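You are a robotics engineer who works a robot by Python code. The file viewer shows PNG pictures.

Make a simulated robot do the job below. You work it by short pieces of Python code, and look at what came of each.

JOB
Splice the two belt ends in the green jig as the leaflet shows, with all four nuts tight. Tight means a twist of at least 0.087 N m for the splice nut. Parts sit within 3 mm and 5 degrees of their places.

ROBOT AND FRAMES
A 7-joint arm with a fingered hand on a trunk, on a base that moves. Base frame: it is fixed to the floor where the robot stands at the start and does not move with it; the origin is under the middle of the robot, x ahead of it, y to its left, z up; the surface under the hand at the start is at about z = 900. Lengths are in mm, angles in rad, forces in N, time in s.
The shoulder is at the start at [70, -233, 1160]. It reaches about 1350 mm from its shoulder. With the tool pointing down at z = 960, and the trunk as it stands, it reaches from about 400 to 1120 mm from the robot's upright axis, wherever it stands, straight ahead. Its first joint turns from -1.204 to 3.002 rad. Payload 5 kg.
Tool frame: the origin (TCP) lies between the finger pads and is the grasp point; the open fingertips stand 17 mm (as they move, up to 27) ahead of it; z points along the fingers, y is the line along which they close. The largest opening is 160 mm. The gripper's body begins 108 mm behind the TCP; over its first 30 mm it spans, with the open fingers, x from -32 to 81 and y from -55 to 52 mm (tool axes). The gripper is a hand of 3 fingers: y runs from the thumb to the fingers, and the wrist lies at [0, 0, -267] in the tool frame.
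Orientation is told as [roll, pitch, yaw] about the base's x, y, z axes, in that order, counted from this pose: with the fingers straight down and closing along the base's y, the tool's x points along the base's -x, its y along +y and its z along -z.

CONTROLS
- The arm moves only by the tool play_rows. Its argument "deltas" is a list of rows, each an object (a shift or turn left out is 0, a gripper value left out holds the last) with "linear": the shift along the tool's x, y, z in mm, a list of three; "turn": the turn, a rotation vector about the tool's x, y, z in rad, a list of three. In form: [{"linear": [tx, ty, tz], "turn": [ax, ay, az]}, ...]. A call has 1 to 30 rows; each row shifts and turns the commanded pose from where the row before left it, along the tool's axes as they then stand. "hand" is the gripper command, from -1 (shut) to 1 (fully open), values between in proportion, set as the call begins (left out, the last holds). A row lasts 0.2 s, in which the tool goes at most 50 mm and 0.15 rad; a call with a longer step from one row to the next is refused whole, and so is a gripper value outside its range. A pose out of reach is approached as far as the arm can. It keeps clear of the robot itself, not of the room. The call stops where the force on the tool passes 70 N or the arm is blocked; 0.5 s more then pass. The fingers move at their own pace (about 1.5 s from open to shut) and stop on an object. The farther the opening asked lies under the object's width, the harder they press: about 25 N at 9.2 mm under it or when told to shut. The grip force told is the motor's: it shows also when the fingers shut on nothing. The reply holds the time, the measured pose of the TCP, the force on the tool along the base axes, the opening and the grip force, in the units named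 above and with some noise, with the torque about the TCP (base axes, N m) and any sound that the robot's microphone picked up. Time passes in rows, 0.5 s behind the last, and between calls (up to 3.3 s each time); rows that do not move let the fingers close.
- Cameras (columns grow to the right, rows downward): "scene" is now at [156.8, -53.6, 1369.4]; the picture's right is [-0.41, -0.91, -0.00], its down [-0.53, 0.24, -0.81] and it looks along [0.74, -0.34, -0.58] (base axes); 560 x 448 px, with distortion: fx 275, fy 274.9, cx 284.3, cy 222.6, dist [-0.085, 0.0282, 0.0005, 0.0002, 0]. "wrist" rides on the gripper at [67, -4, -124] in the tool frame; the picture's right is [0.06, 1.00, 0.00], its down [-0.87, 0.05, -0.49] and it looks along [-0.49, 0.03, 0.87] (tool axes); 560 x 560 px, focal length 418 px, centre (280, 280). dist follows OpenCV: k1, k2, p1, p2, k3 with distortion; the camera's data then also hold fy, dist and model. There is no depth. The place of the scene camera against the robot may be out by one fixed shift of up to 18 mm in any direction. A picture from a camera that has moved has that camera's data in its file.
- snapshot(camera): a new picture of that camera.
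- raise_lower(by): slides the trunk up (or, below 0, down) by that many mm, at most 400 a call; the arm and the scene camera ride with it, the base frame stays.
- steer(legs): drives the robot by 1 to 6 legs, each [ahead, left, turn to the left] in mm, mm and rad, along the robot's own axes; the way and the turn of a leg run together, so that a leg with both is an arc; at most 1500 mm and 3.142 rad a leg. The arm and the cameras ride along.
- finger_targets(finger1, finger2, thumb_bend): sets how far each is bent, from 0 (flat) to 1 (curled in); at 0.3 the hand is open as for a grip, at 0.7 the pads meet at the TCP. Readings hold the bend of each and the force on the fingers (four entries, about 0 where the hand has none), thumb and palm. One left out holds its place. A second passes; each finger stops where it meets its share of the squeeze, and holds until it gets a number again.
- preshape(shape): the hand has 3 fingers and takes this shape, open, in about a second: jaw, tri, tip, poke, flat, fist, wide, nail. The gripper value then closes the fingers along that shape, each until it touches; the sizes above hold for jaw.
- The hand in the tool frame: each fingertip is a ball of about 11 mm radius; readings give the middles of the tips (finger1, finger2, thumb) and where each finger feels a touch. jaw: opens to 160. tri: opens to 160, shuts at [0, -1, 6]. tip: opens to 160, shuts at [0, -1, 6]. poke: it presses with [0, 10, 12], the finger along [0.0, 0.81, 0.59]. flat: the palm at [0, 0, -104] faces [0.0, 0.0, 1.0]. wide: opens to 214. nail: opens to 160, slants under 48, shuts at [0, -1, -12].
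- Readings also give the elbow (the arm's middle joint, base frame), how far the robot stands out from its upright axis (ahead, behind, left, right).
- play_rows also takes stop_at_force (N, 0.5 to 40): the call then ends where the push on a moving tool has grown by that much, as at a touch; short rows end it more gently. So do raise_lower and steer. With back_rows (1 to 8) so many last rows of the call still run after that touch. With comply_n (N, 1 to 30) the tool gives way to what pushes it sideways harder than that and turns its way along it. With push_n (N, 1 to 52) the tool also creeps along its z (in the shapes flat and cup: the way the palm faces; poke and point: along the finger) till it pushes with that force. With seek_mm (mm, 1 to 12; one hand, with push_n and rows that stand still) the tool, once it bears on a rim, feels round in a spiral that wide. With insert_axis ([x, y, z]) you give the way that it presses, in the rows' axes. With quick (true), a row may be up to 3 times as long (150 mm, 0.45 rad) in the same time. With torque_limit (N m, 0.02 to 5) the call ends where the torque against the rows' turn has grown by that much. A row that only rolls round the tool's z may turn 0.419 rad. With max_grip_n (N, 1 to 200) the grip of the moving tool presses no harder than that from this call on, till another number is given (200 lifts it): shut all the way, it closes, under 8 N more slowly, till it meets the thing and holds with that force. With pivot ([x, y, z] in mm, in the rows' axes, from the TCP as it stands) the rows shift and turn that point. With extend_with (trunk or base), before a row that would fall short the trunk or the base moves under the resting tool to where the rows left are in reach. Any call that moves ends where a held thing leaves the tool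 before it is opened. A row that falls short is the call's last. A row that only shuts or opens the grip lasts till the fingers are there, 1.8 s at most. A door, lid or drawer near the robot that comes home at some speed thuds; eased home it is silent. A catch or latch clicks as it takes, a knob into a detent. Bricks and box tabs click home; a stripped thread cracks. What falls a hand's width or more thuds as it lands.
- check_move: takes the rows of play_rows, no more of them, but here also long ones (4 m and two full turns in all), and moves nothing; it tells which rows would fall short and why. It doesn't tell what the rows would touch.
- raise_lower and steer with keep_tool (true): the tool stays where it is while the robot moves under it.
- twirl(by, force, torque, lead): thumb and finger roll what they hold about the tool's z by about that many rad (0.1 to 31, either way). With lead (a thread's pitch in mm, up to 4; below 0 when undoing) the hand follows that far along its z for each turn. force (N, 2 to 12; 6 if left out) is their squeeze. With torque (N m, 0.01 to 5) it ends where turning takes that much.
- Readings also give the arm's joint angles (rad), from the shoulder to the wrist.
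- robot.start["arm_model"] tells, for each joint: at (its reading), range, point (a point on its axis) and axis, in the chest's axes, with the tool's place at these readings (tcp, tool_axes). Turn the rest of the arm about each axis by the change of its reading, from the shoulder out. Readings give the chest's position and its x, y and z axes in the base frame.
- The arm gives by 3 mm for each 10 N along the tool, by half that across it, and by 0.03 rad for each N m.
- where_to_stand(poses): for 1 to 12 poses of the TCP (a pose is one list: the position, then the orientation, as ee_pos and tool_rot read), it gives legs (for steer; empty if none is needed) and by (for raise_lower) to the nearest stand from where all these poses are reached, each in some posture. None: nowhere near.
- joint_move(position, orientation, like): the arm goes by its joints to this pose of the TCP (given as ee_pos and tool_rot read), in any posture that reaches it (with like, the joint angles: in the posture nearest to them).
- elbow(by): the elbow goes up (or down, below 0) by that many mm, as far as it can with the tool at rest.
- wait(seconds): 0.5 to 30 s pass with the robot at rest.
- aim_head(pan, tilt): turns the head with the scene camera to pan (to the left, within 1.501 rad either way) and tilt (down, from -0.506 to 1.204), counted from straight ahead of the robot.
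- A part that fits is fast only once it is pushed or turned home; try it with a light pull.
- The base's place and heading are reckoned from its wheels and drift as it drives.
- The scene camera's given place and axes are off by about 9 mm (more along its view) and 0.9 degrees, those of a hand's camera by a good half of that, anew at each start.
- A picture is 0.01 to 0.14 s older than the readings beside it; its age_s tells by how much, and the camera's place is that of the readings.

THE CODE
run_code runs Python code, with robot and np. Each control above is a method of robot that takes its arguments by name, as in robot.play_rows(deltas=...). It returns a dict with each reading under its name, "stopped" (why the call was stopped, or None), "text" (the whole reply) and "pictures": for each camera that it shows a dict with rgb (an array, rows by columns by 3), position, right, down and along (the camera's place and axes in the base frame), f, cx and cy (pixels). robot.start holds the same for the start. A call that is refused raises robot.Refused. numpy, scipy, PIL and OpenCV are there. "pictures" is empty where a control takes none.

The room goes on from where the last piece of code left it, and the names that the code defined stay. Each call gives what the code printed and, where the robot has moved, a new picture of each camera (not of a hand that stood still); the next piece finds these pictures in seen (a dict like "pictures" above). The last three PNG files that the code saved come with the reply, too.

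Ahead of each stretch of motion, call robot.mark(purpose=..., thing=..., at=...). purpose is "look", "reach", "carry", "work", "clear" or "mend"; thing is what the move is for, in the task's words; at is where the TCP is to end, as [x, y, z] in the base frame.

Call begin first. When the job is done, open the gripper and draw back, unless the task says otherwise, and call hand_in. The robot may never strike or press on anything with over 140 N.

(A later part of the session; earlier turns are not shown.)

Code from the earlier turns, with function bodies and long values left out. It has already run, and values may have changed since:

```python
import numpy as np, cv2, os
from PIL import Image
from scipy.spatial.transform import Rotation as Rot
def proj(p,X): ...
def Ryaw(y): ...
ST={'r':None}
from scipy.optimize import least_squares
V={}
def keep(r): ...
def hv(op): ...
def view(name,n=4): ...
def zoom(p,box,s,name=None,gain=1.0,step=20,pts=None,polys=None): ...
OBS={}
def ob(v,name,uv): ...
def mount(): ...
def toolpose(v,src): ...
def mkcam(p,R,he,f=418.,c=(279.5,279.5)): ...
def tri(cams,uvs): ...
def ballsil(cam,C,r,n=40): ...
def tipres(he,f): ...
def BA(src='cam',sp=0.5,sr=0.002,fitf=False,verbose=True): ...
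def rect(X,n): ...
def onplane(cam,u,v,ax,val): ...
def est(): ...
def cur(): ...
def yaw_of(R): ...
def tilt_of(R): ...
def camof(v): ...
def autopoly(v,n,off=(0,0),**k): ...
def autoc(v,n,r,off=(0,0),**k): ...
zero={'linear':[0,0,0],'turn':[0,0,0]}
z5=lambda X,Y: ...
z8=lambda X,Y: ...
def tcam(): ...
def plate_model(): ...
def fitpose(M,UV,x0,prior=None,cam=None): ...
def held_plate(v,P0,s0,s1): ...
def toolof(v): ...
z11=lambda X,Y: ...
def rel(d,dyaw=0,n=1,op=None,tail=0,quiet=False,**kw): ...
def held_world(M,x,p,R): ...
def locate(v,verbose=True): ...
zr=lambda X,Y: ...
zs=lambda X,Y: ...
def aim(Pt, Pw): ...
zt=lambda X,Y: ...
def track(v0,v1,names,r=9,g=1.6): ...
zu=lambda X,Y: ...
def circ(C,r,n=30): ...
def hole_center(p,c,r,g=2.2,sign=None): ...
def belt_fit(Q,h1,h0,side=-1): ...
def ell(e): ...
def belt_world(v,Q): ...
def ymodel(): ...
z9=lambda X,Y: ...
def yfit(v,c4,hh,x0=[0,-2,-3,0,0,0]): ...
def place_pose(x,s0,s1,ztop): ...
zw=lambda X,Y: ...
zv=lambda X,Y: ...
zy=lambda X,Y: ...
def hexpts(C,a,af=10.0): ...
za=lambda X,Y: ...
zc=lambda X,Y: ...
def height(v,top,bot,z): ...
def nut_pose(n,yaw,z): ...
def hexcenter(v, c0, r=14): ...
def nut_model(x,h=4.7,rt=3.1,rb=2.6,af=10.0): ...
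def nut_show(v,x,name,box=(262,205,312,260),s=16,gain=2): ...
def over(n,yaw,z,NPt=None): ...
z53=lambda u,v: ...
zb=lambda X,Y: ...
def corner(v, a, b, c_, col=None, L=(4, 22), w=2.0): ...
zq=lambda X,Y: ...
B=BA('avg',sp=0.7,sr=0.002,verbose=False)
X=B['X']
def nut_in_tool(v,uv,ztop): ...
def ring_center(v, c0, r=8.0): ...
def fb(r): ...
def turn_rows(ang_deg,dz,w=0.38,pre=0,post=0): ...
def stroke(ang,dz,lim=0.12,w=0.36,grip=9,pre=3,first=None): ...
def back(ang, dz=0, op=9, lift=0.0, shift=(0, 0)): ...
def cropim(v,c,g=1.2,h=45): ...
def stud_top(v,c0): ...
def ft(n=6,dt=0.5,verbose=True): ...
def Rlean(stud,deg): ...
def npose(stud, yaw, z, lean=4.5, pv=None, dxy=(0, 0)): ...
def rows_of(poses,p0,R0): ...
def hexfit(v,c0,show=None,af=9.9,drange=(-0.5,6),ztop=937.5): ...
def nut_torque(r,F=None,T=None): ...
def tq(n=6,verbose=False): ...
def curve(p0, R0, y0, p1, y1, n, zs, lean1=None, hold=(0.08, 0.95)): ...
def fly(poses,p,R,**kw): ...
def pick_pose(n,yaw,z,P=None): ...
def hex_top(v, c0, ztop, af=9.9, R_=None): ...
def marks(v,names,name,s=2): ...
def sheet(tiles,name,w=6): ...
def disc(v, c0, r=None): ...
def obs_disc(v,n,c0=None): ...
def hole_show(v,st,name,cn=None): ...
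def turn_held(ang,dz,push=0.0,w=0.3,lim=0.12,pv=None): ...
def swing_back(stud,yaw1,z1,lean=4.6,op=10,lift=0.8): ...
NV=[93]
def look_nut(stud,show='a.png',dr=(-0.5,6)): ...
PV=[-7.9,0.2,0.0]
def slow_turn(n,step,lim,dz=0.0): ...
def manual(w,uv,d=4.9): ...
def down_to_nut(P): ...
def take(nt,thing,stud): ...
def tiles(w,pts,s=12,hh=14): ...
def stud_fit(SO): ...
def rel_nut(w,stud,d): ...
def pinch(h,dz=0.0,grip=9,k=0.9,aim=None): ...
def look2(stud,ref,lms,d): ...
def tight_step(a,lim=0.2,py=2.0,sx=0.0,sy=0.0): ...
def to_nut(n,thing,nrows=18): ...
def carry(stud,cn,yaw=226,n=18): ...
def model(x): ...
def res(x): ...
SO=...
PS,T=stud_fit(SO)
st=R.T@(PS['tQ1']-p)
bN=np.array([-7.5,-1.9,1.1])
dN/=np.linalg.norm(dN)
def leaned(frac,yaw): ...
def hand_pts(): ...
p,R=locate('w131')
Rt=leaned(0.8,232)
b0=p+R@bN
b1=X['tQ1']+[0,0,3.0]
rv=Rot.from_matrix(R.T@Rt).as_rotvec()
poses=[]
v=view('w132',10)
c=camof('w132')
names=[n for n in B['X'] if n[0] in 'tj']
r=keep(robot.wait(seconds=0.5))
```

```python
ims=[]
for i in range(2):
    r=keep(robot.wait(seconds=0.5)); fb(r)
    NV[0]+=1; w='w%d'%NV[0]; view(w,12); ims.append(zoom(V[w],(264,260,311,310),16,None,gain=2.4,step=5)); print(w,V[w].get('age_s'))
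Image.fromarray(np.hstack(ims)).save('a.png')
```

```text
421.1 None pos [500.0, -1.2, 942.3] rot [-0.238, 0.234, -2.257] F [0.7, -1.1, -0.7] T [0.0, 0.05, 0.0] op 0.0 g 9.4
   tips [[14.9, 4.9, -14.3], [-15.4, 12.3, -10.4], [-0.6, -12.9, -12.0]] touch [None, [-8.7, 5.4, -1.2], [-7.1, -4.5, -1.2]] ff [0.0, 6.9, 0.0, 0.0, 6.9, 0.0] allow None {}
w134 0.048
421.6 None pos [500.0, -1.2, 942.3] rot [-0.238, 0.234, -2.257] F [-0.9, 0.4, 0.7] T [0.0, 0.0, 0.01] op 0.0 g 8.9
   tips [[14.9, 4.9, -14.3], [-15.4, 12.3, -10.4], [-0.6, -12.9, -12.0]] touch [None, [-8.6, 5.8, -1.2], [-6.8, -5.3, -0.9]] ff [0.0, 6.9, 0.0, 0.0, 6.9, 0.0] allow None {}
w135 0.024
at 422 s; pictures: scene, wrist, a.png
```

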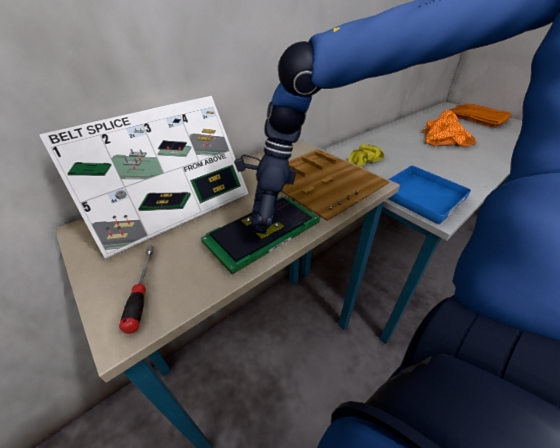

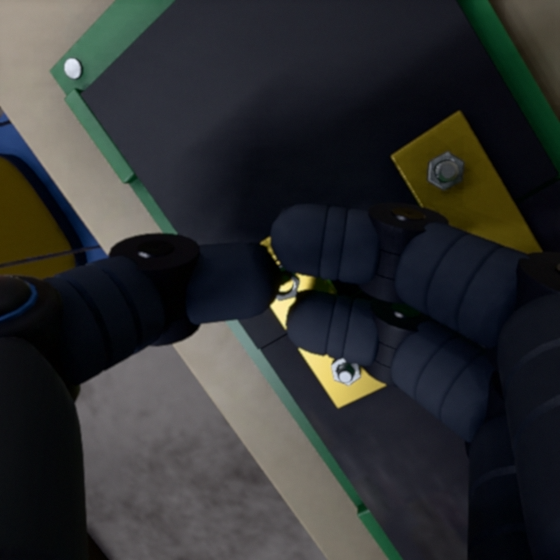

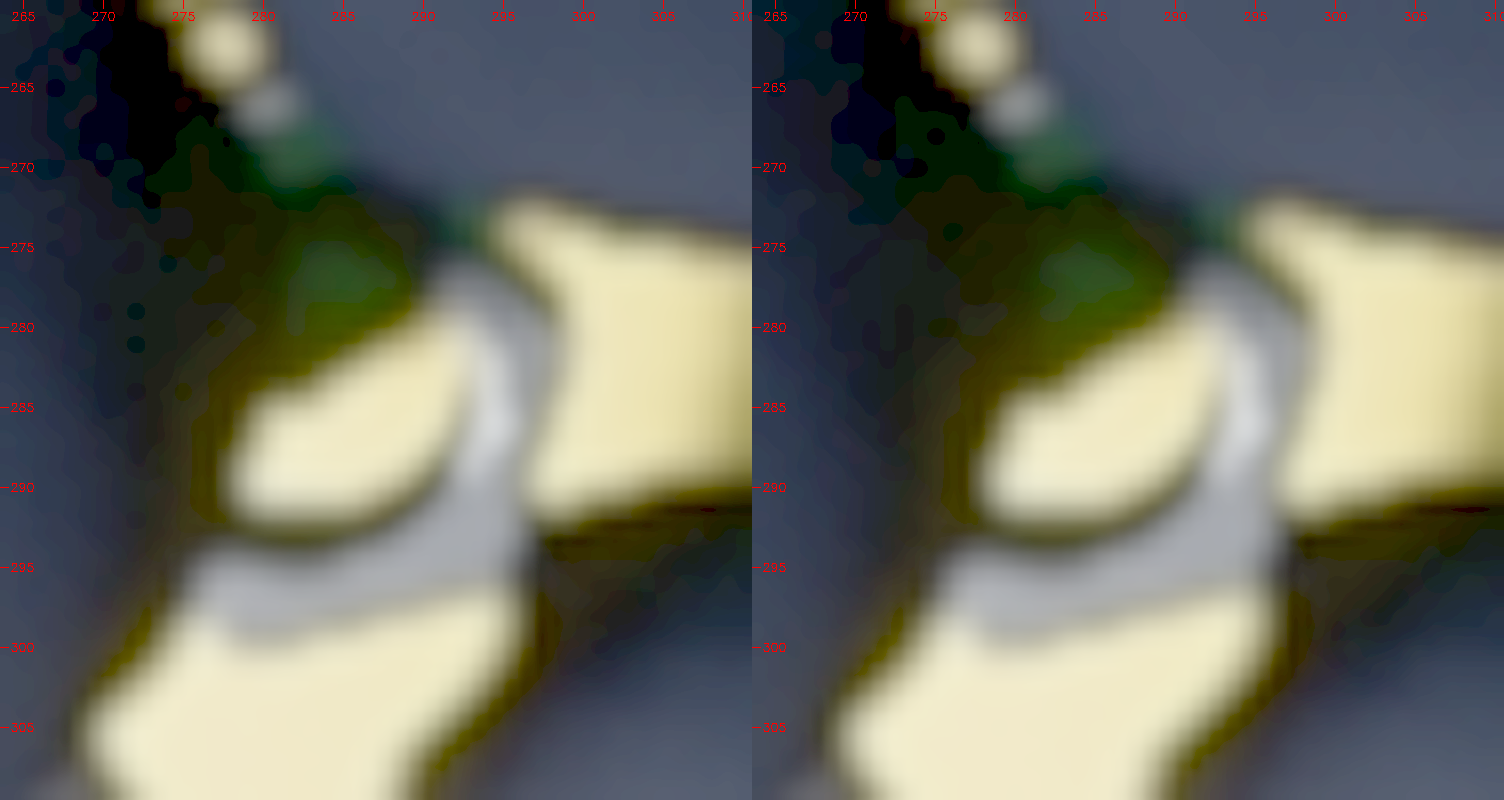

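```python
cam=tcam(); w='w135'
top={1:(299.2,280.3),2:(295.3,296.8),3:(279,300.2)}
rim=np.array([(278,293.0),(282,293.8),(287,292.8),(291,289),(292.7,284),(291.7,279.5)])
def model(x,rh=3.1):
    Rn=Rot.from_rotvec([x[3],x[4],0]).as_matrix()@Rot.from_rotvec([0,0,x[5]]).as_matrix()
    f=lambda P:np.array(P)@Rn.T+x[:3]
    a=np.radians(30+60*np.arange(6)); H=np.stack([np.cos(a),np.sin(a),0*a],1)*5.75; a=np.linspace(0,2*np.pi,180); C=np.stack([np.cos(a),np.sin(a),0*a],1)*rh
    return Rn,f(H+[0,0,-2.2]),f(H+[0,0,2.2]),f(C+[0,0,-2.3]),f(C+[0,0,2.3])
def fitN(ty,tx=-0.04):
    def res(x):
        Rn,Ht,Hb,Ct,_=model(x); Ut=proj(cam,Ht); Uc=proj(cam,Ct); r=[]
        for k,u in top.items(): r+=list((Ut[k]-u)/0.7)
        for u in rim: r.append((np.linalg.norm(u-Uc.mean(0))-np.linalg.norm(Uc[np.linalg.norm(Uc-u,axis=1).argmin()]-Uc.mean(0)))/0.8)
        r+=list((x[:3]-[-7.8,0.5,-1.2])/[1.0,1.0,0.6])+[(x[3]-tx)/0.06,(x[4]-ty)/0.08]; return np.array(r)
    s_=least_squares(res,[-7.8,0.5,-1.2,tx,ty,-0.3],diff_step=1e-3); x=s_.x; Rn=model(x)[0]
    print(x[:3].round(2),np.degrees(x[3:]).round(1),round(s_.cost,1),'axis',Rn[:,2].round(2),'bottom',(x[:3]+2.4*Rn[:,2]).round(2)); return x
fitN(-0.28); xN=fitN(-0.42)
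ob(w,'j2',(72.5,68.3)); ob(w,'tQ0',disc(w,(345,375))); ob(w,'tP1',(448.5,171.5))
sheet(tiles(w,{n:OBS[w,n] for n in('j2','tQ0','tP1')}),'b.png',3)
p,R=locate(w); st=R.T@(X['tQ1']-p); print('stud in tool',st.round(2),'down in tool',(R.T@[0,0,-1]).round(2))
a=zoom(V[w],(262,260,309,310),16,None,gain=2.4,step=5); b=zoom(V[w],(262,260,309,310),16,None,gain=2.4,step=5,polys=[proj(cam,P) for P in model(xN)[1:]]+[proj(B['cams'][w],np.array(circ(X['tQ1'],2.25)))])
Image.fromarray(np.hstack([a,b])).save('a.png')
```

```text
[-6.76  0.66 -0.93] [ -2.5 -16.3 -19.2] 2.6 axis [-0.28  0.04  0.96] bottom [-7.43  0.76  1.37]
[-7.01  0.66 -0.93] [ -2.4 -23.8 -18.6] 2.7 axis [-0.4   0.04  0.91] bottom [-7.98  0.76  1.26]
locate w135 [ 0.38  0.46 -0.01] [-0.0007 -0.0001  0.001 ] res {'j2': [0.1, 0.1], 'tQ0': [0.0, 0.2], 'tP1': [-0.1, -0.3]} 
 tool [4.9915e+02 6.4000e-01 9.4258e+02] -129.28 [-0.2379  0.2331]
stud in tool [-7.82 -0.7   3.68] down in tool [-0.23  0.23  0.95]
at 422 s; pictures: b.png, a.png
```

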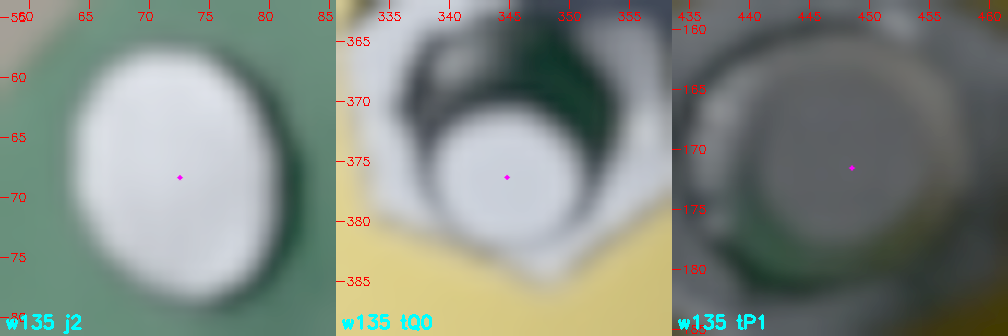

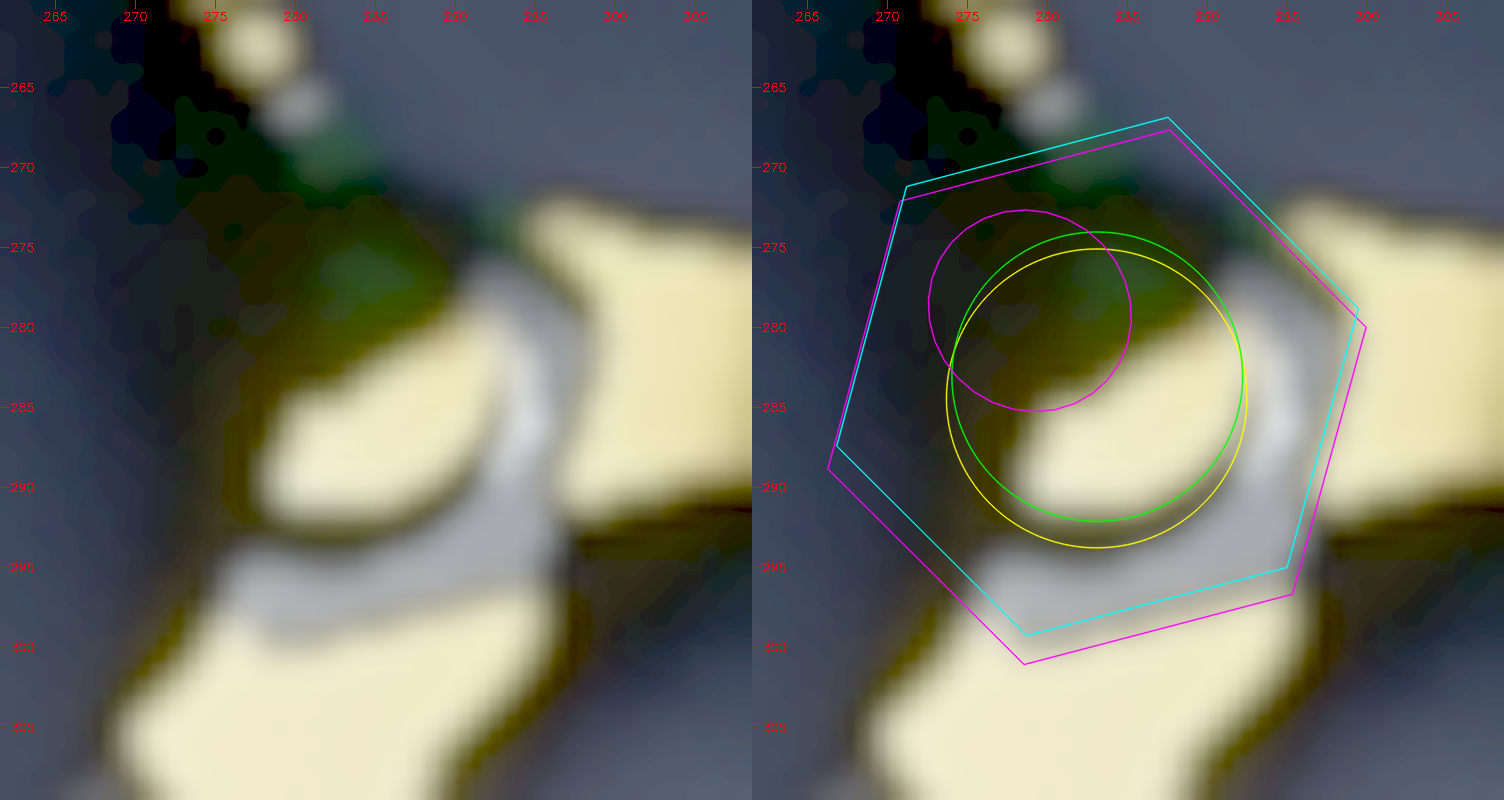

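```python
bN=np.array([-7.7,0.75,1.3]); dN=np.array([-0.29,0.04,0.956]); dN/=np.linalg.norm(dN)
Rt=leaned(1.0,229); b0=p+R@bN; b1=X['tQ1']+[0,0,1.6]; rv=Rot.from_matrix(R.T@Rt).as_rotvec(); poses=[]
for s,zz in zip((0.1,0.32,0.6,0.85,1.0),(0.6,0.8,0.6,0.2,None)):
    Rq=R@Rot.from_rotvec(rv*s).as_matrix(); b=b0+(b1-b0)*s
    if zz is not None: b[2]=b0[2]+zz
    poses.append((b-Rq@bN,Rq))
print(b0.round(1),b1.round(1),np.degrees(rv).round(1))
fly(poses+[poses[-1]],p,R)
w='w136'; v=view(w,12); NV[0]=136; c=camof(w); names=[n for n in B['X'] if n[0] in 'tj']
zoom(v,(0,0,560,560),2,'b.png',gain=1.5,step=40,pts=proj(c,np.array([B['X'][n] for n in names])))
a=zoom(V[w],(262,260,309,310),16,None,gain=2.2,step=5); b=zoom(V[w],(262,260,309,310),16,None,gain=2.2,step=5,polys=[proj(cam,P) for P in model(xN)[1:]]+[proj(c,np.array(circ(X['tQ1'],2.25)))])
Image.fromarray(np.hstack([a,b])).save('a.png')
```

```text
[494.9  -5.2 939.4] [493.6  -3.7 939. ] [-11.8   3.8   1.5]
w,v 0.06 0.7
423.1 None pos [499.3, 1.5, 942.3] rot [-0.037, 0.291, -2.293] F [0.1, 1.2, -0.1] T [-0.04, 0.02, -0.03] op 0.0 g 8.9
   tips [[14.9, 4.9, -14.3], [-15.4, 12.3, -10.4], [-0.6, -12.9, -12.0]] touch [None, [-8.8, 5.0, -1.8], [-7.4, -5.5, -1.5]] ff [0.0, 7.0, 0.0, 0.0, 7.0, 0.0] allow [5.76, -0.175] {}
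at 423 s; pictures: scene, wrist, b.png, a.png
```

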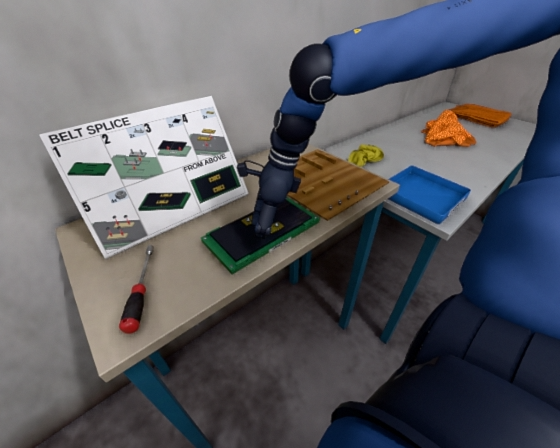

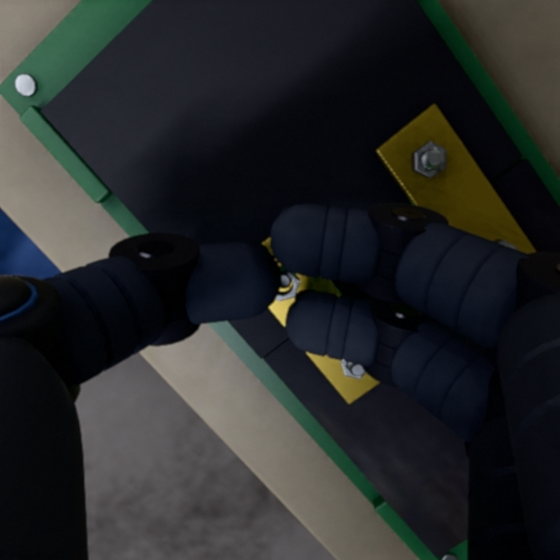

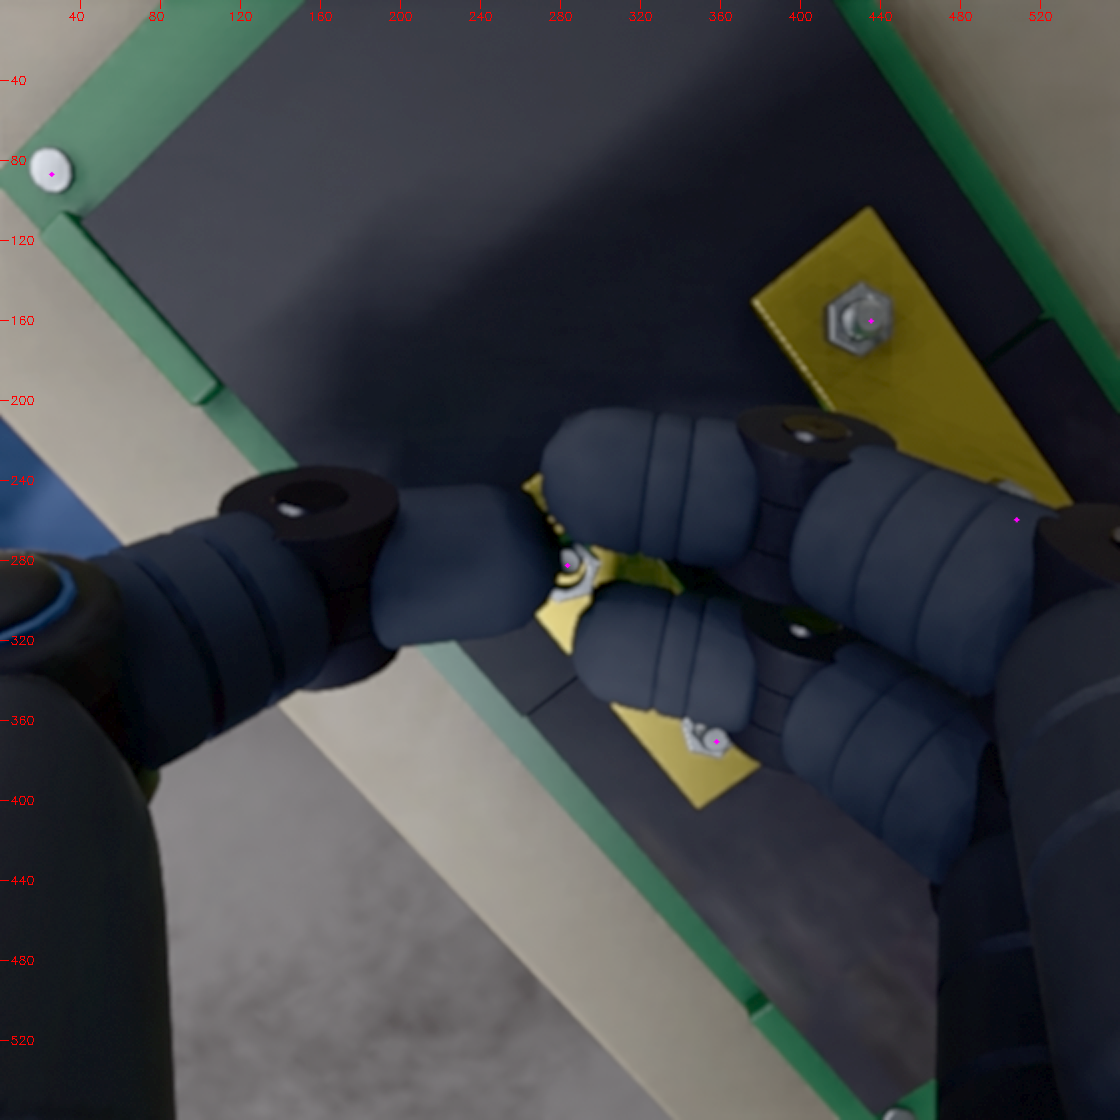

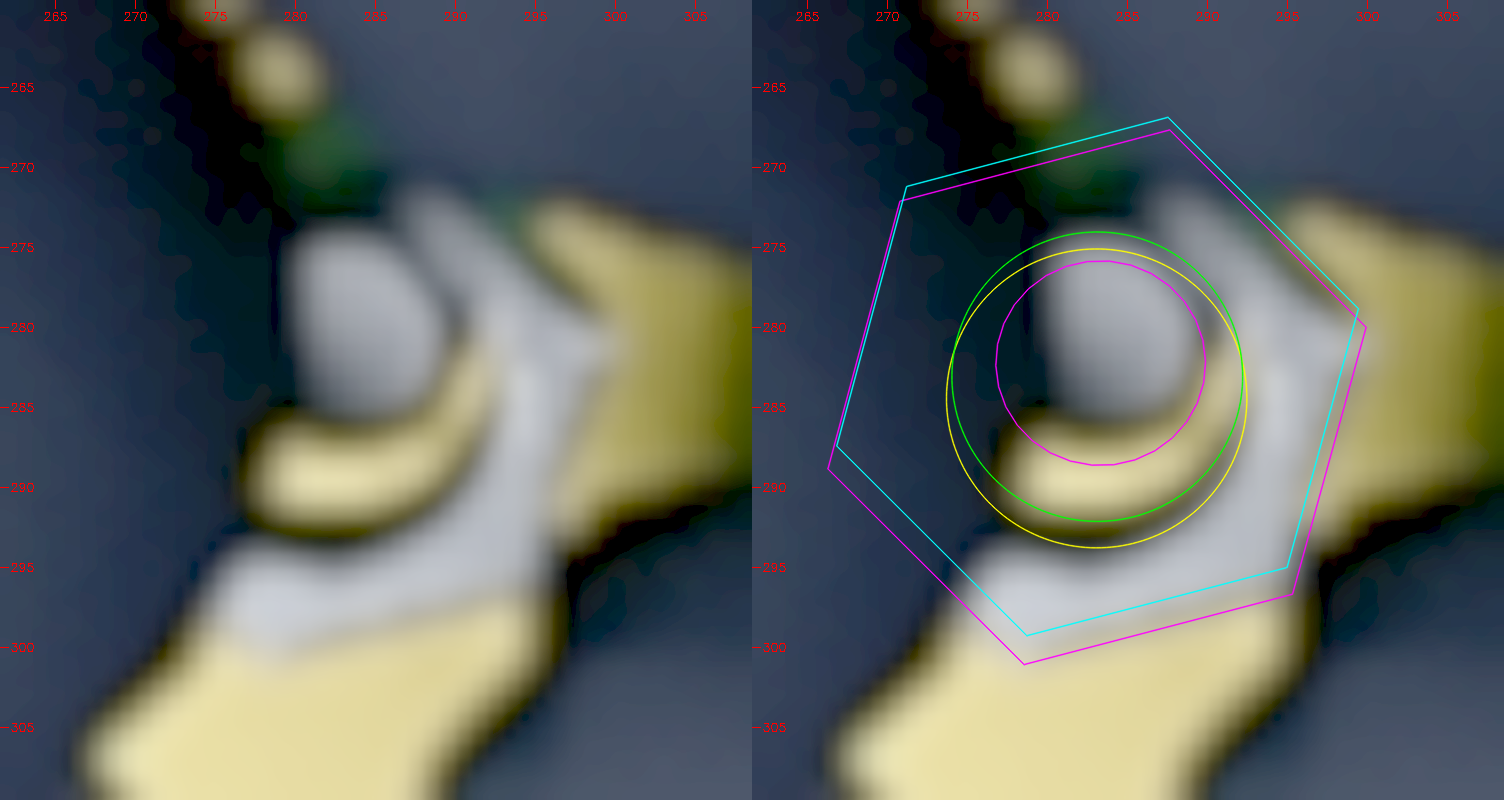

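```python
p,R=est(); dn=R.T@[0,0,-1.0]; ex=np.array([1.0,0,0]); ex-=dn*(ex@dn); ex/=np.linalg.norm(ex)
robot.mark(purpose='carry',thing='fourth nut',at=(p+[0,0,-7]).round(1).tolist())
rows=[{'linear':(0.65*ex+0.5*dn).tolist()},{'linear':(0.9*dn).tolist()}]+[{'linear':(1.15*dn).tolist()}]*5
r=keep(robot.play_rows(deltas=rows,stop_at_force=3)); fb(r)
w='w137'; v=view(w,10); NV[0]=137; print(est()[0]-p)
Image.fromarray(np.hstack([zoom(V[q],(262,260,309,310),16,None,gain=2.0,step=5) for q in('w136',w)])).save('a.png')
```

```text
424.8 stopped in row 6: the force on the tool changed by as much as was asked; the commanded pose now lies on the row's line, as far along as the tool got pos [498.7, 0.6, 938.8] rot [-0.038, 0.291, -2.292] F [0.0, 0.1, -0.5] T [-0.03, 0.0, 0.01] op 0.0 g 9.0
   tips [[14.9, 4.9, -14.3], [-15.4, 12.3, -10.4], [-0.6, -12.9, -12.0]] touch [None, [-8.8, 5.0, -1.0], [-6.7, -5.7, -1.0]] ff [0.1, 7.3, 0.0, 0.1, 7.3, 0.0] allow [5.76, -0.175] {}
[ 1.25821651 -0.65759648 -2.88599448]
at 425 s; pictures: scene, wrist, a.png
```

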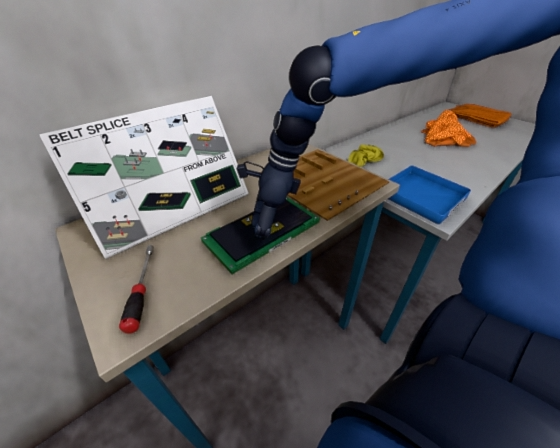

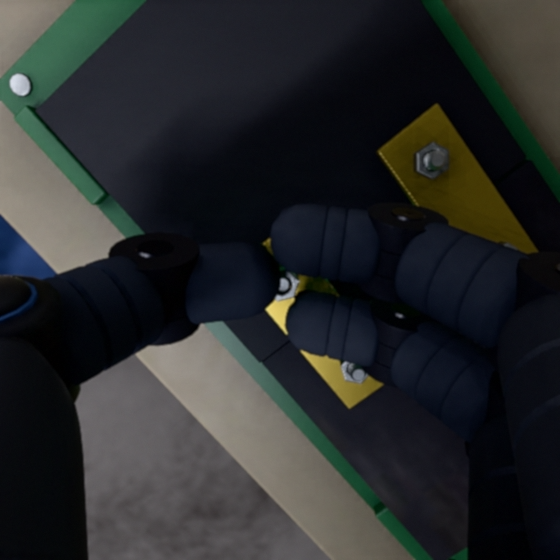

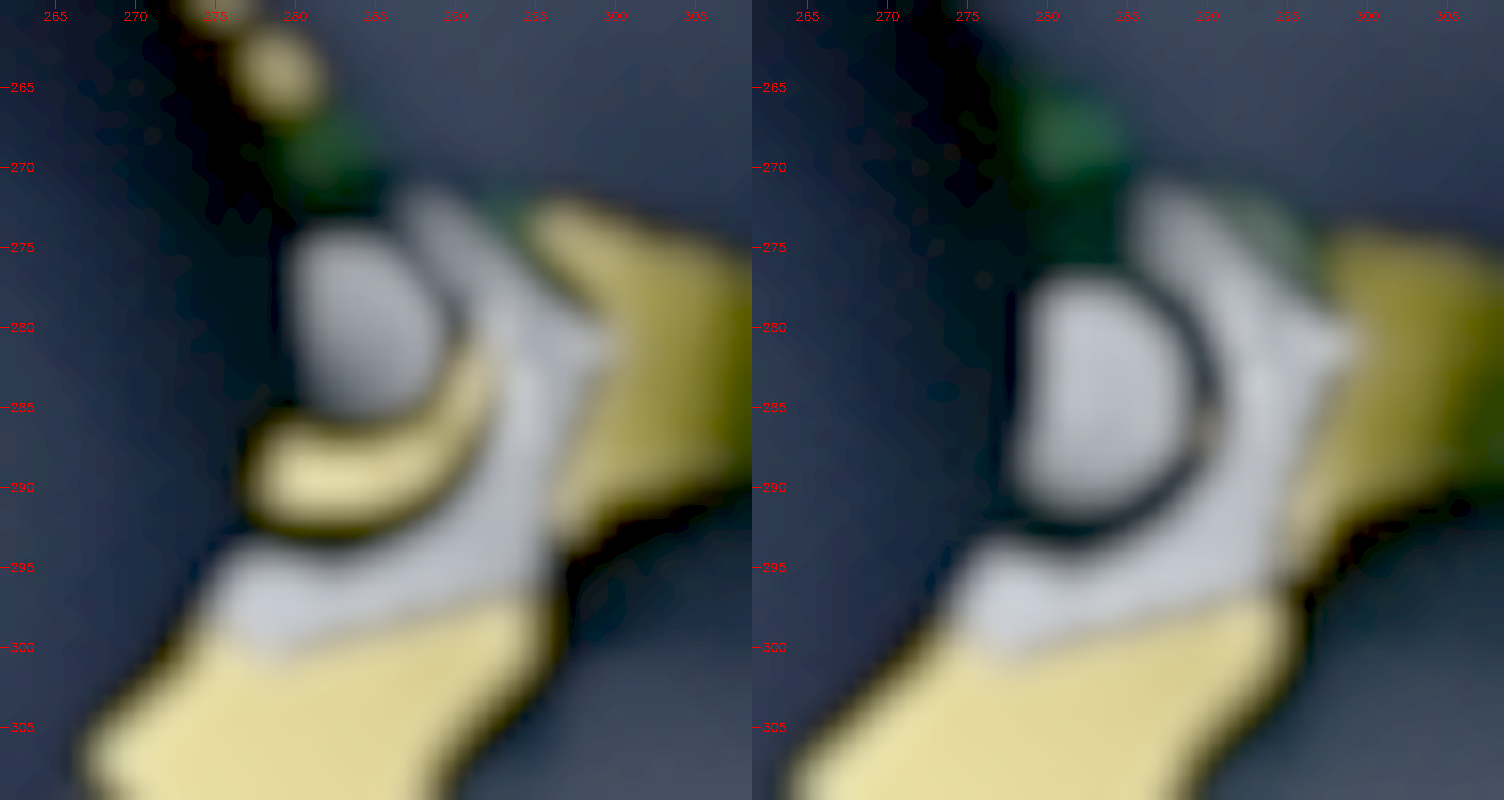

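```python
ob('w136','j2',(25,85)); ob('w136','tQ0',disc('w136',(357,370))); ob('w136','tP1',(435,158.5)); ob('w136','tQ1',(283.0,280.0)); p6,R6=locate('w136')
track('w136','w137',['j2','tQ0','tP1']); p,R=locate('w137'); print('nut bottom',(p6+R6@bN).round(2),(p+R@bN).round(2))
r=keep(robot.play_rows(deltas=[zero,zero,zero],hand=hv(8))); fb(r)
w='w138'; v=view(w,10); NV[0]=138
Image.fromarray(np.hstack([zoom(V[q],(258,260,305,310),16,None,gain=2.0,step=5) for q in('w137',w)])).save('a.png')
```

```text
locate w136 [-0.18 -0.47 -0.26] [ 0.0014 -0.      0.001 ] res {'j2': [-0.1, 0.0], 'tQ0': [0.0, -1.1], 'tP1': [0.2, 0.0], 'tQ1': [-0.1, 1.0]} 
 tool [497.61   1.74 941.47] -131.37 [-0.0379  0.2931]
track {'j2': [2.8, -0.3, 0.16], 'tQ0': [3.5, -0.5, 0.36], 'tP1': [3.9, -0.5, 0.3]}
locate w137 [-0.91  0.62 -0.3 ] [ 0.0011  0.0002 -0.0001] res {'j2': [-0.2, 0.1], 'tQ0': [-0.1, -0.4], 'tP1': [0.2, 0.3]} 
 tool [498.14   2.18 938.55] -131.4 [-0.0395  0.2923]
nut bottom [493.52  -3.97 937.97] [494.04  -3.53 935.06]
426.4 None pos [498.7, 0.5, 938.8] rot [-0.038, 0.291, -2.293] F [0.4, -0.4, 0.3] T [0.0, -0.01, 0.0] op 8.3 g 0.0
   tips [[14.9, 14.4, -11.8], [-15.3, 15.3, -11.9], [-0.2, -16.7, -13.1]] touch None ff [0.0, 0.0, 0.0, 0.0, 0.1, 0.0] allow [5.76, -0.175] {}
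at 426 s; pictures: scene, wrist, a.png
```

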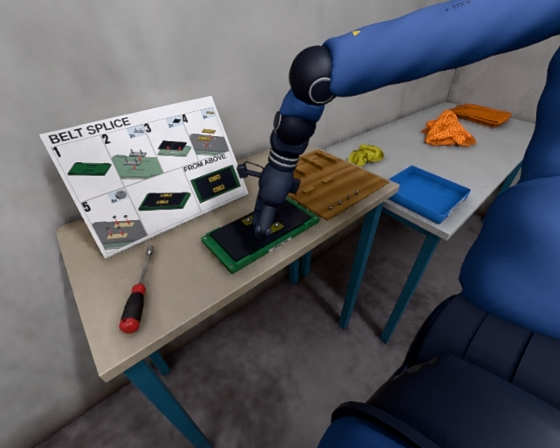

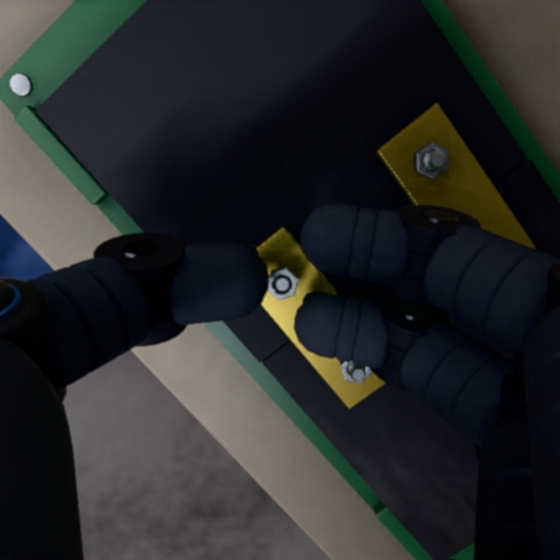

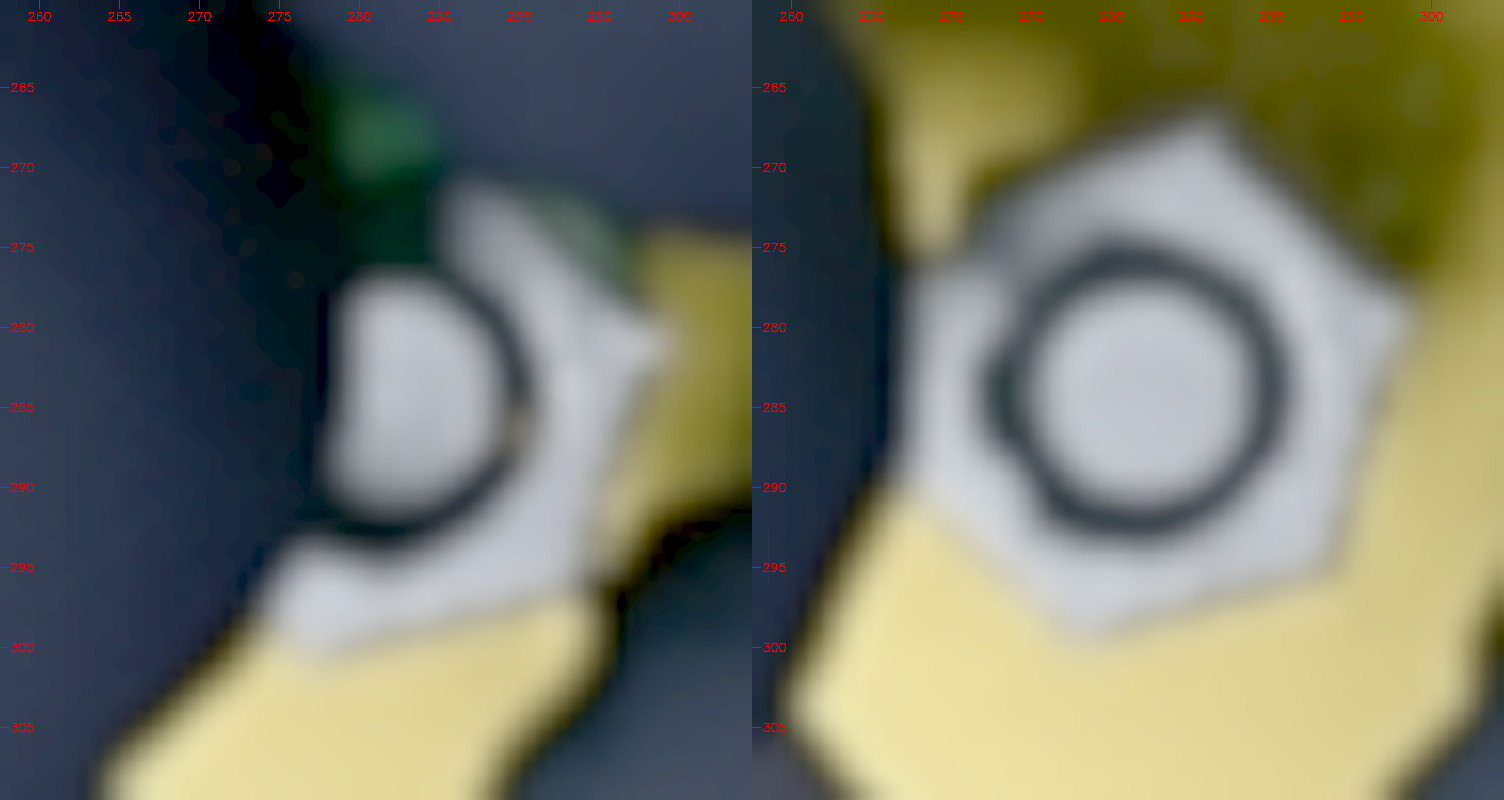

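```python
ob('w138','tQ1',stud_top('w138',(282,284))); track('w136','w138',['j2','tP1']); p,R=locate('w138')
t,Rt=npose('tQ1',228,933.0,lean=4.6); pv=np.array(PV)+[0,0,-2]; c0=p+R@pv; c1=t+Rt@pv; print(c0.round(1),c1.round(1))
rv=Rot.from_matrix(R.T@Rt).as_rotvec(); poses=[]
for s in (0.12,0.38,0.66,0.9,1.0):
    Rq=R@Rot.from_rotvec(rv*s).as_matrix(); c=c0+(c1-c0)*np.array([s,s,s**2]); poses.append((c-Rq@pv,Rq))
robot.mark(purpose='reach',thing='fourth nut',at=t.round(1).tolist())
fly(poses,p,R,hand=hv(11))
h=look_nut('tQ1',dr=(0.2,1.6)); w=h['w']
sheet(marks(w,['tP0','tP1','j1','j2'],0),'b.png',4)
```

```text
track {'j2': [3.0, -0.4, 0.16], 'tP1': [3.9, -0.6, 0.27]}
locate w138 [-0.97  0.48  0.07] [ 0.0005  0.0003 -0.0001] res {'tQ1': [0.2, 0.2], 'j2': [-0.0, -0.2], 'tP1': [-0.3, -0.1]} 
 tool [498.09   1.93 938.91] -131.43 [-0.0391  0.2917]
[492.9  -4.4 938.5] [493.6  -3.7 935. ]
w,v 0.1 2.0
427.9 None pos [498.5, 1.8, 932.3] rot [0.057, -0.05, -2.304] F [-0.4, 0.6, 0.2] T [-0.04, -0.02, 0.0] op 10.5 g 0.1
   tips [[14.8, 15.8, -12.4], [-15.0, 15.9, -12.5], [0.1, -16.5, -13.0]] touch None ff [0.0, 0.0, 0.0, 0.0, 0.0, 0.1] allow [5.585, -0.175] {}
w139 px [280.8 295. ] stud [492.79  -3.98 937.5 ] nut in tool [-8.8  -0.15 -2.65] depth 1.0 flat(base) 6.0 delta 12.0 yaw -132.0 pivot z 932.33
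at 428 s; pictures: scene, wrist, a.png, b.png
```

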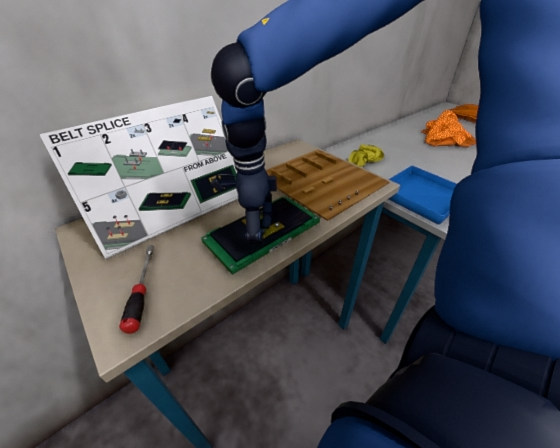

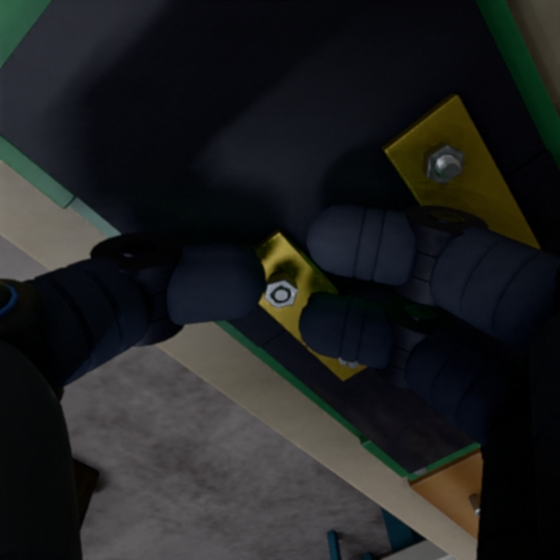

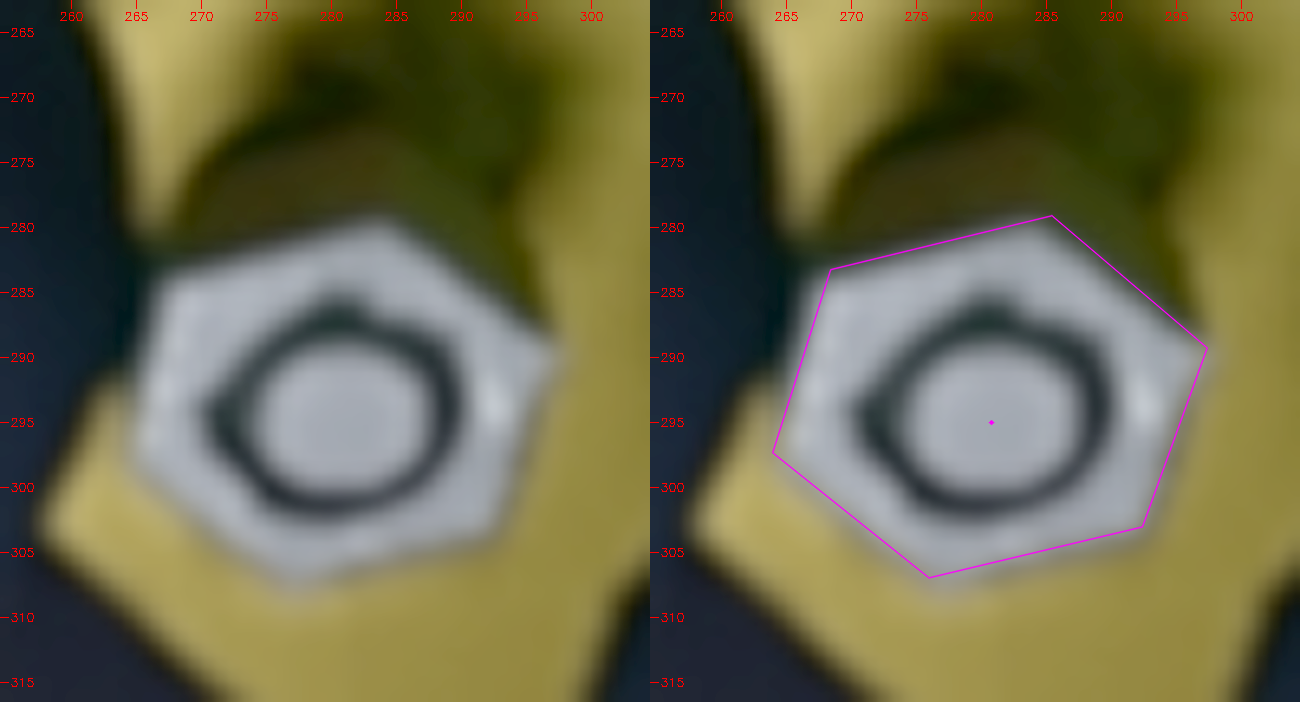

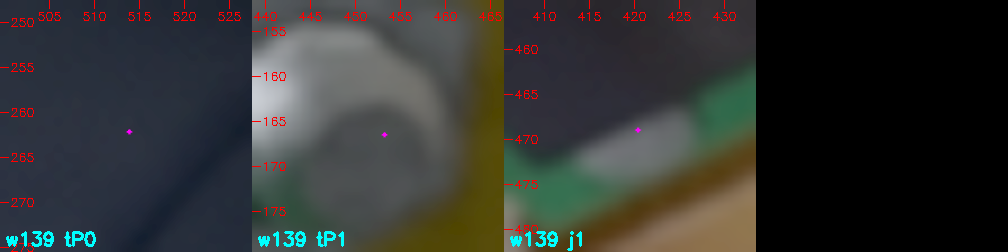

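```python
robot.mark(purpose='work',thing='fourth nut',at=npose('tQ1',-92,932)[0].round(1).tolist())
if pinch(h,-0.5,k=0.8):
    r=turn_held(320,0.5,push=0.5,w=0.3)
    if r['stopped'] is None:
        back(300,dz=0.0,lift=0.0,op=10); h=look_nut('tQ1',dr=(0.4,2.6))
```

```text
429.3 None pos [498.4, 1.1, 933.1] rot [0.057, -0.05, -2.304] F [-0.1, 0.3, 1.4] T [-0.02, 0.03, 0.03] op 0.0 g 9.4
   tips [[15.1, 6.6, -14.0], [-15.2, 11.6, -10.6], [-0.1, -11.6, -12.8]] touch [None, [-8.6, 5.4, -1.1], [-7.4, -5.3, -0.6]] ff [0.0, 6.1, 0.1, 0.0, 7.2, 0.1] allow [5.585, -0.175] {}
433.8 None pos [493.0, 3.1, 932.0] rot [0.007, -0.077, -1.609] F [-0.1, 0.1, 0.4] T [0.0, 0.03, -0.02] op 0.0 g 9.2
   tips [[14.9, 6.3, -13.8], [-14.8, 12.8, -9.6], [-0.5, -11.8, -11.5]] touch [None, [-8.8, 5.5, -0.8], [-6.7, -4.3, -1.2]] ff [0.0, 6.3, 0.1, 0.0, 6.7, 0.0] allow [0.0, -5.76] {}
438.3 None pos [499.7, 0.3, 931.4] rot [0.069, -0.033, -2.652] F [-0.6, 0.2, -0.5] T [0.01, 0.01, -0.01] op 9.9 g 0.0
   tips [[14.9, 15.2, -11.6], [-15.4, 15.6, -10.9], [-0.1, -16.7, -12.9]] touch None ff [0.0, 0.0, 0.0, 0.0, 0.1, 0.0] allow [5.236, -0.524] {}
w140 px [285.6 291.9] stud [493.8   -3.43 937.5 ] nut in tool [-7.33  1.21 -2.01] depth 2.0 flat(base) 55.0 delta 3.0 yaw -152.0 pivot z 931.94
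at 438 s; pictures: scene, wrist, a.png
```

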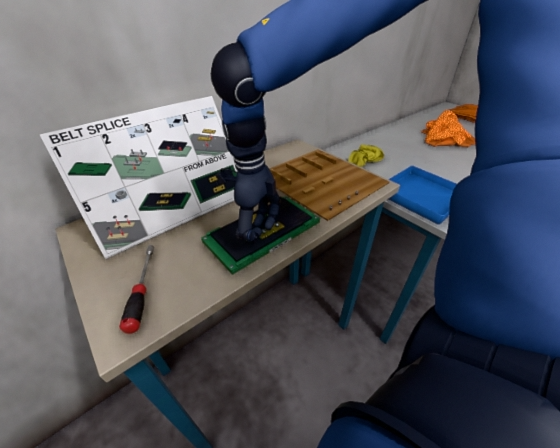

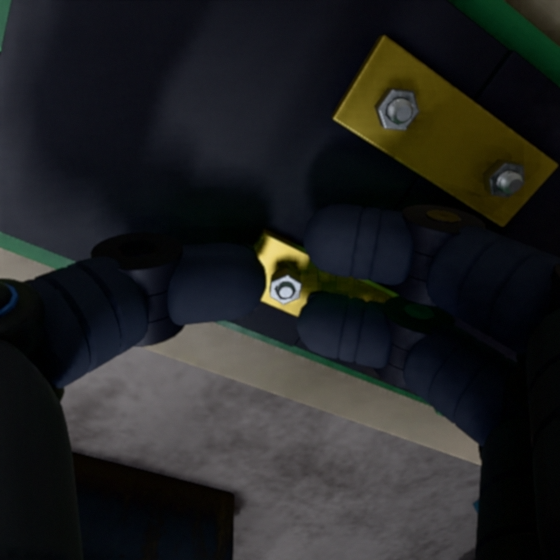

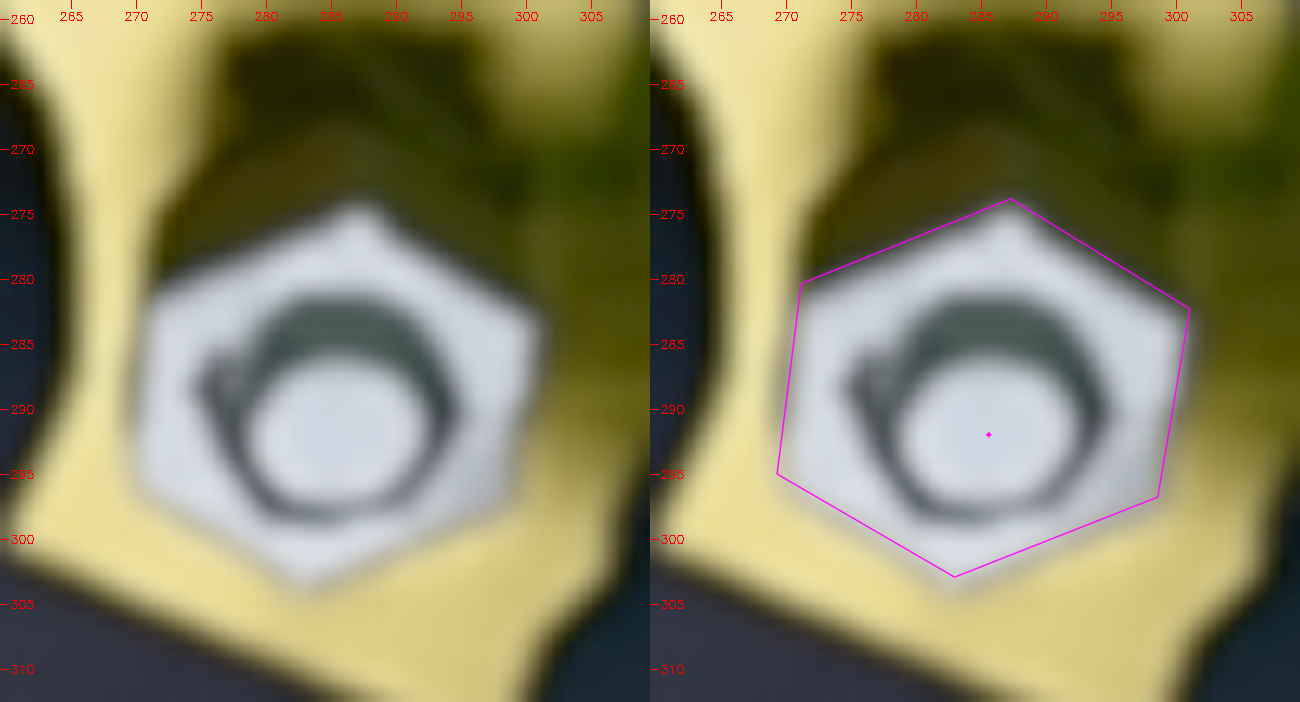

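```python
def cycle(stud,h,d_after,ang=300,backang=300,lead=0.5,lift=0.4):
    # the nails go to 3.6 mm under the nut's top, as far as the plate allows
    p,R=est(); z=(p+R@np.array(PV))[2]; want=max(937.5-(d_after-ang/360)-3.7,929.7); dz=float(np.clip((z-want)*0.7,-1.5,2.0)); dz=0.0 if abs(dz)<0.35 else dz
    print('z',round(z,2),'want',round(want,2),'dz',round(dz,2))
    if not pinch(h,dz,k=0.7): return None
    r=turn_held(ang,lead,w=0.36,lim=0.11)
    if r['stopped'] is not None: return None
    back(backang,dz=0.0,lift=lift,op=10); return look_nut(stud,dr=(d_after-0.6,d_after+1.0))
h=cycle('tQ1',h,2.4,lift=0.0)
if h is not None and abs(h['nt'][0]+7.9)<2.2 and abs(h['nt'][1])<2.5:
    h=cycle('tQ1',h,3.2)
```

```text
z 931.94 want 932.23 dz 0.0
439.6 None pos [501.1, -1.0, 931.8] rot [0.071, -0.035, -2.657] F [-0.6, 2.2, 1.9] T [-0.02, -0.01, 0.03] op 0.0 g 9.2
   tips [[15.0, 6.3, -15.1], [-15.7, 13.3, -10.7], [0.2, -11.8, -12.3]] touch [None, [-9.4, 6.0, -1.2], [-7.0, -4.5, -0.5]] ff [0.0, 5.5, 0.1, 0.0, 7.6, 0.1] allow [5.236, -0.524] {}
443.2 None pos [492.6, 3.0, 931.7] rot [0.007, -0.082, -1.611] F [-3.1, 1.4, 0.0] T [0.0, 0.03, 0.01] op 0.0 g 8.4
   tips [[15.2, 6.0, -14.2], [-14.9, 12.2, -10.7], [-0.3, -12.0, -12.1]] touch [None, [-9.1, 6.2, -0.9], [-6.6, -4.6, -1.5]] ff [0.0, 5.3, 0.0, 0.0, 8.1, 0.1] allow [0.0, -5.76] {}
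448.1 None pos [500.3, -1.1, 932.1] rot [0.07, -0.033, -2.649] F [-1.0, 0.3, -0.7] T [-0.03, -0.02, -0.02] op 10.3 g 0.0
   tips [[15.8, 15.7, -12.1], [-15.1, 15.8, -12.2], [0.2, -16.8, -13.2]] touch None ff [0.0, 0.0, 0.1, 0.0, 0.1, 0.1] allow [5.236, -0.524] {}
w141 px [282.5 291.4] stud [493.24  -3.93 937.5 ] nut in tool [-7.7   0.17 -0.24] depth 2.85 flat(base) 55.5 delta 2.7 yaw -151.8 pivot z 932.92
z 932.92 want 931.43 dz 1.04
449.1 None pos [502.3, -1.3, 930.8] rot [0.07, -0.033, -2.651] F [-0.1, 0.2, 0.5] T [-0.01, -0.01, 0.05] op 2.4 g 9.2
   tips [[15.3, 9.0, -14.1], [-15.2, 11.9, -10.5], [-0.7, -13.4, -14.4]] touch [None, [-9.2, 4.9, -1.8], [-6.4, -5.9, -1.5]] ff [0.0, 3.8, 0.0, 0.0, 3.6, 0.0] allow [5.236, -0.524] {}
452.7 None pos [493.1, 2.4, 931.0] rot [0.007, -0.081, -1.612] F [-2.2, -1.7, 0.2] T [0.0, 0.01, 0.02] op 0.0 g 9.2
   tips [[14.7, 5.1, -14.7], [-15.2, 11.9, -10.5], [-0.3, -12.6, -13.4]] touch [None, [-9.1, 5.8, -1.2], [-7.1, -3.6, -2.2]] ff [0.0, 5.7, 0.1, 0.0, 7.4, 0.0] allow [0.0, -5.76] {}
457.4 None pos [501.2, -2.3, 933.1] rot [0.073, -0.03, -2.65] F [0.9, -0.3, 0.5] T [-0.01, 0.03, -0.01] op 8.9 g 0.3
   tips [[14.4, 15.3, -11.9], [-14.8, 17.1, -11.1], [-0.2, -17.8, -12.6]] touch None ff [0.1, 0.1, 0.0, 0.0, 0.0, 0.0] allow [5.236, -0.524] {}
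w142 px [281.3 292.8] stud [493.82  -5.04 937.5 ] nut in tool [-8.11 -0.23  0.14] depth 3.5 flat(base) 53.5 delta 4.5 yaw -152.0 pivot z 932.66
at 457 s; pictures: scene, wrist, a.png
```

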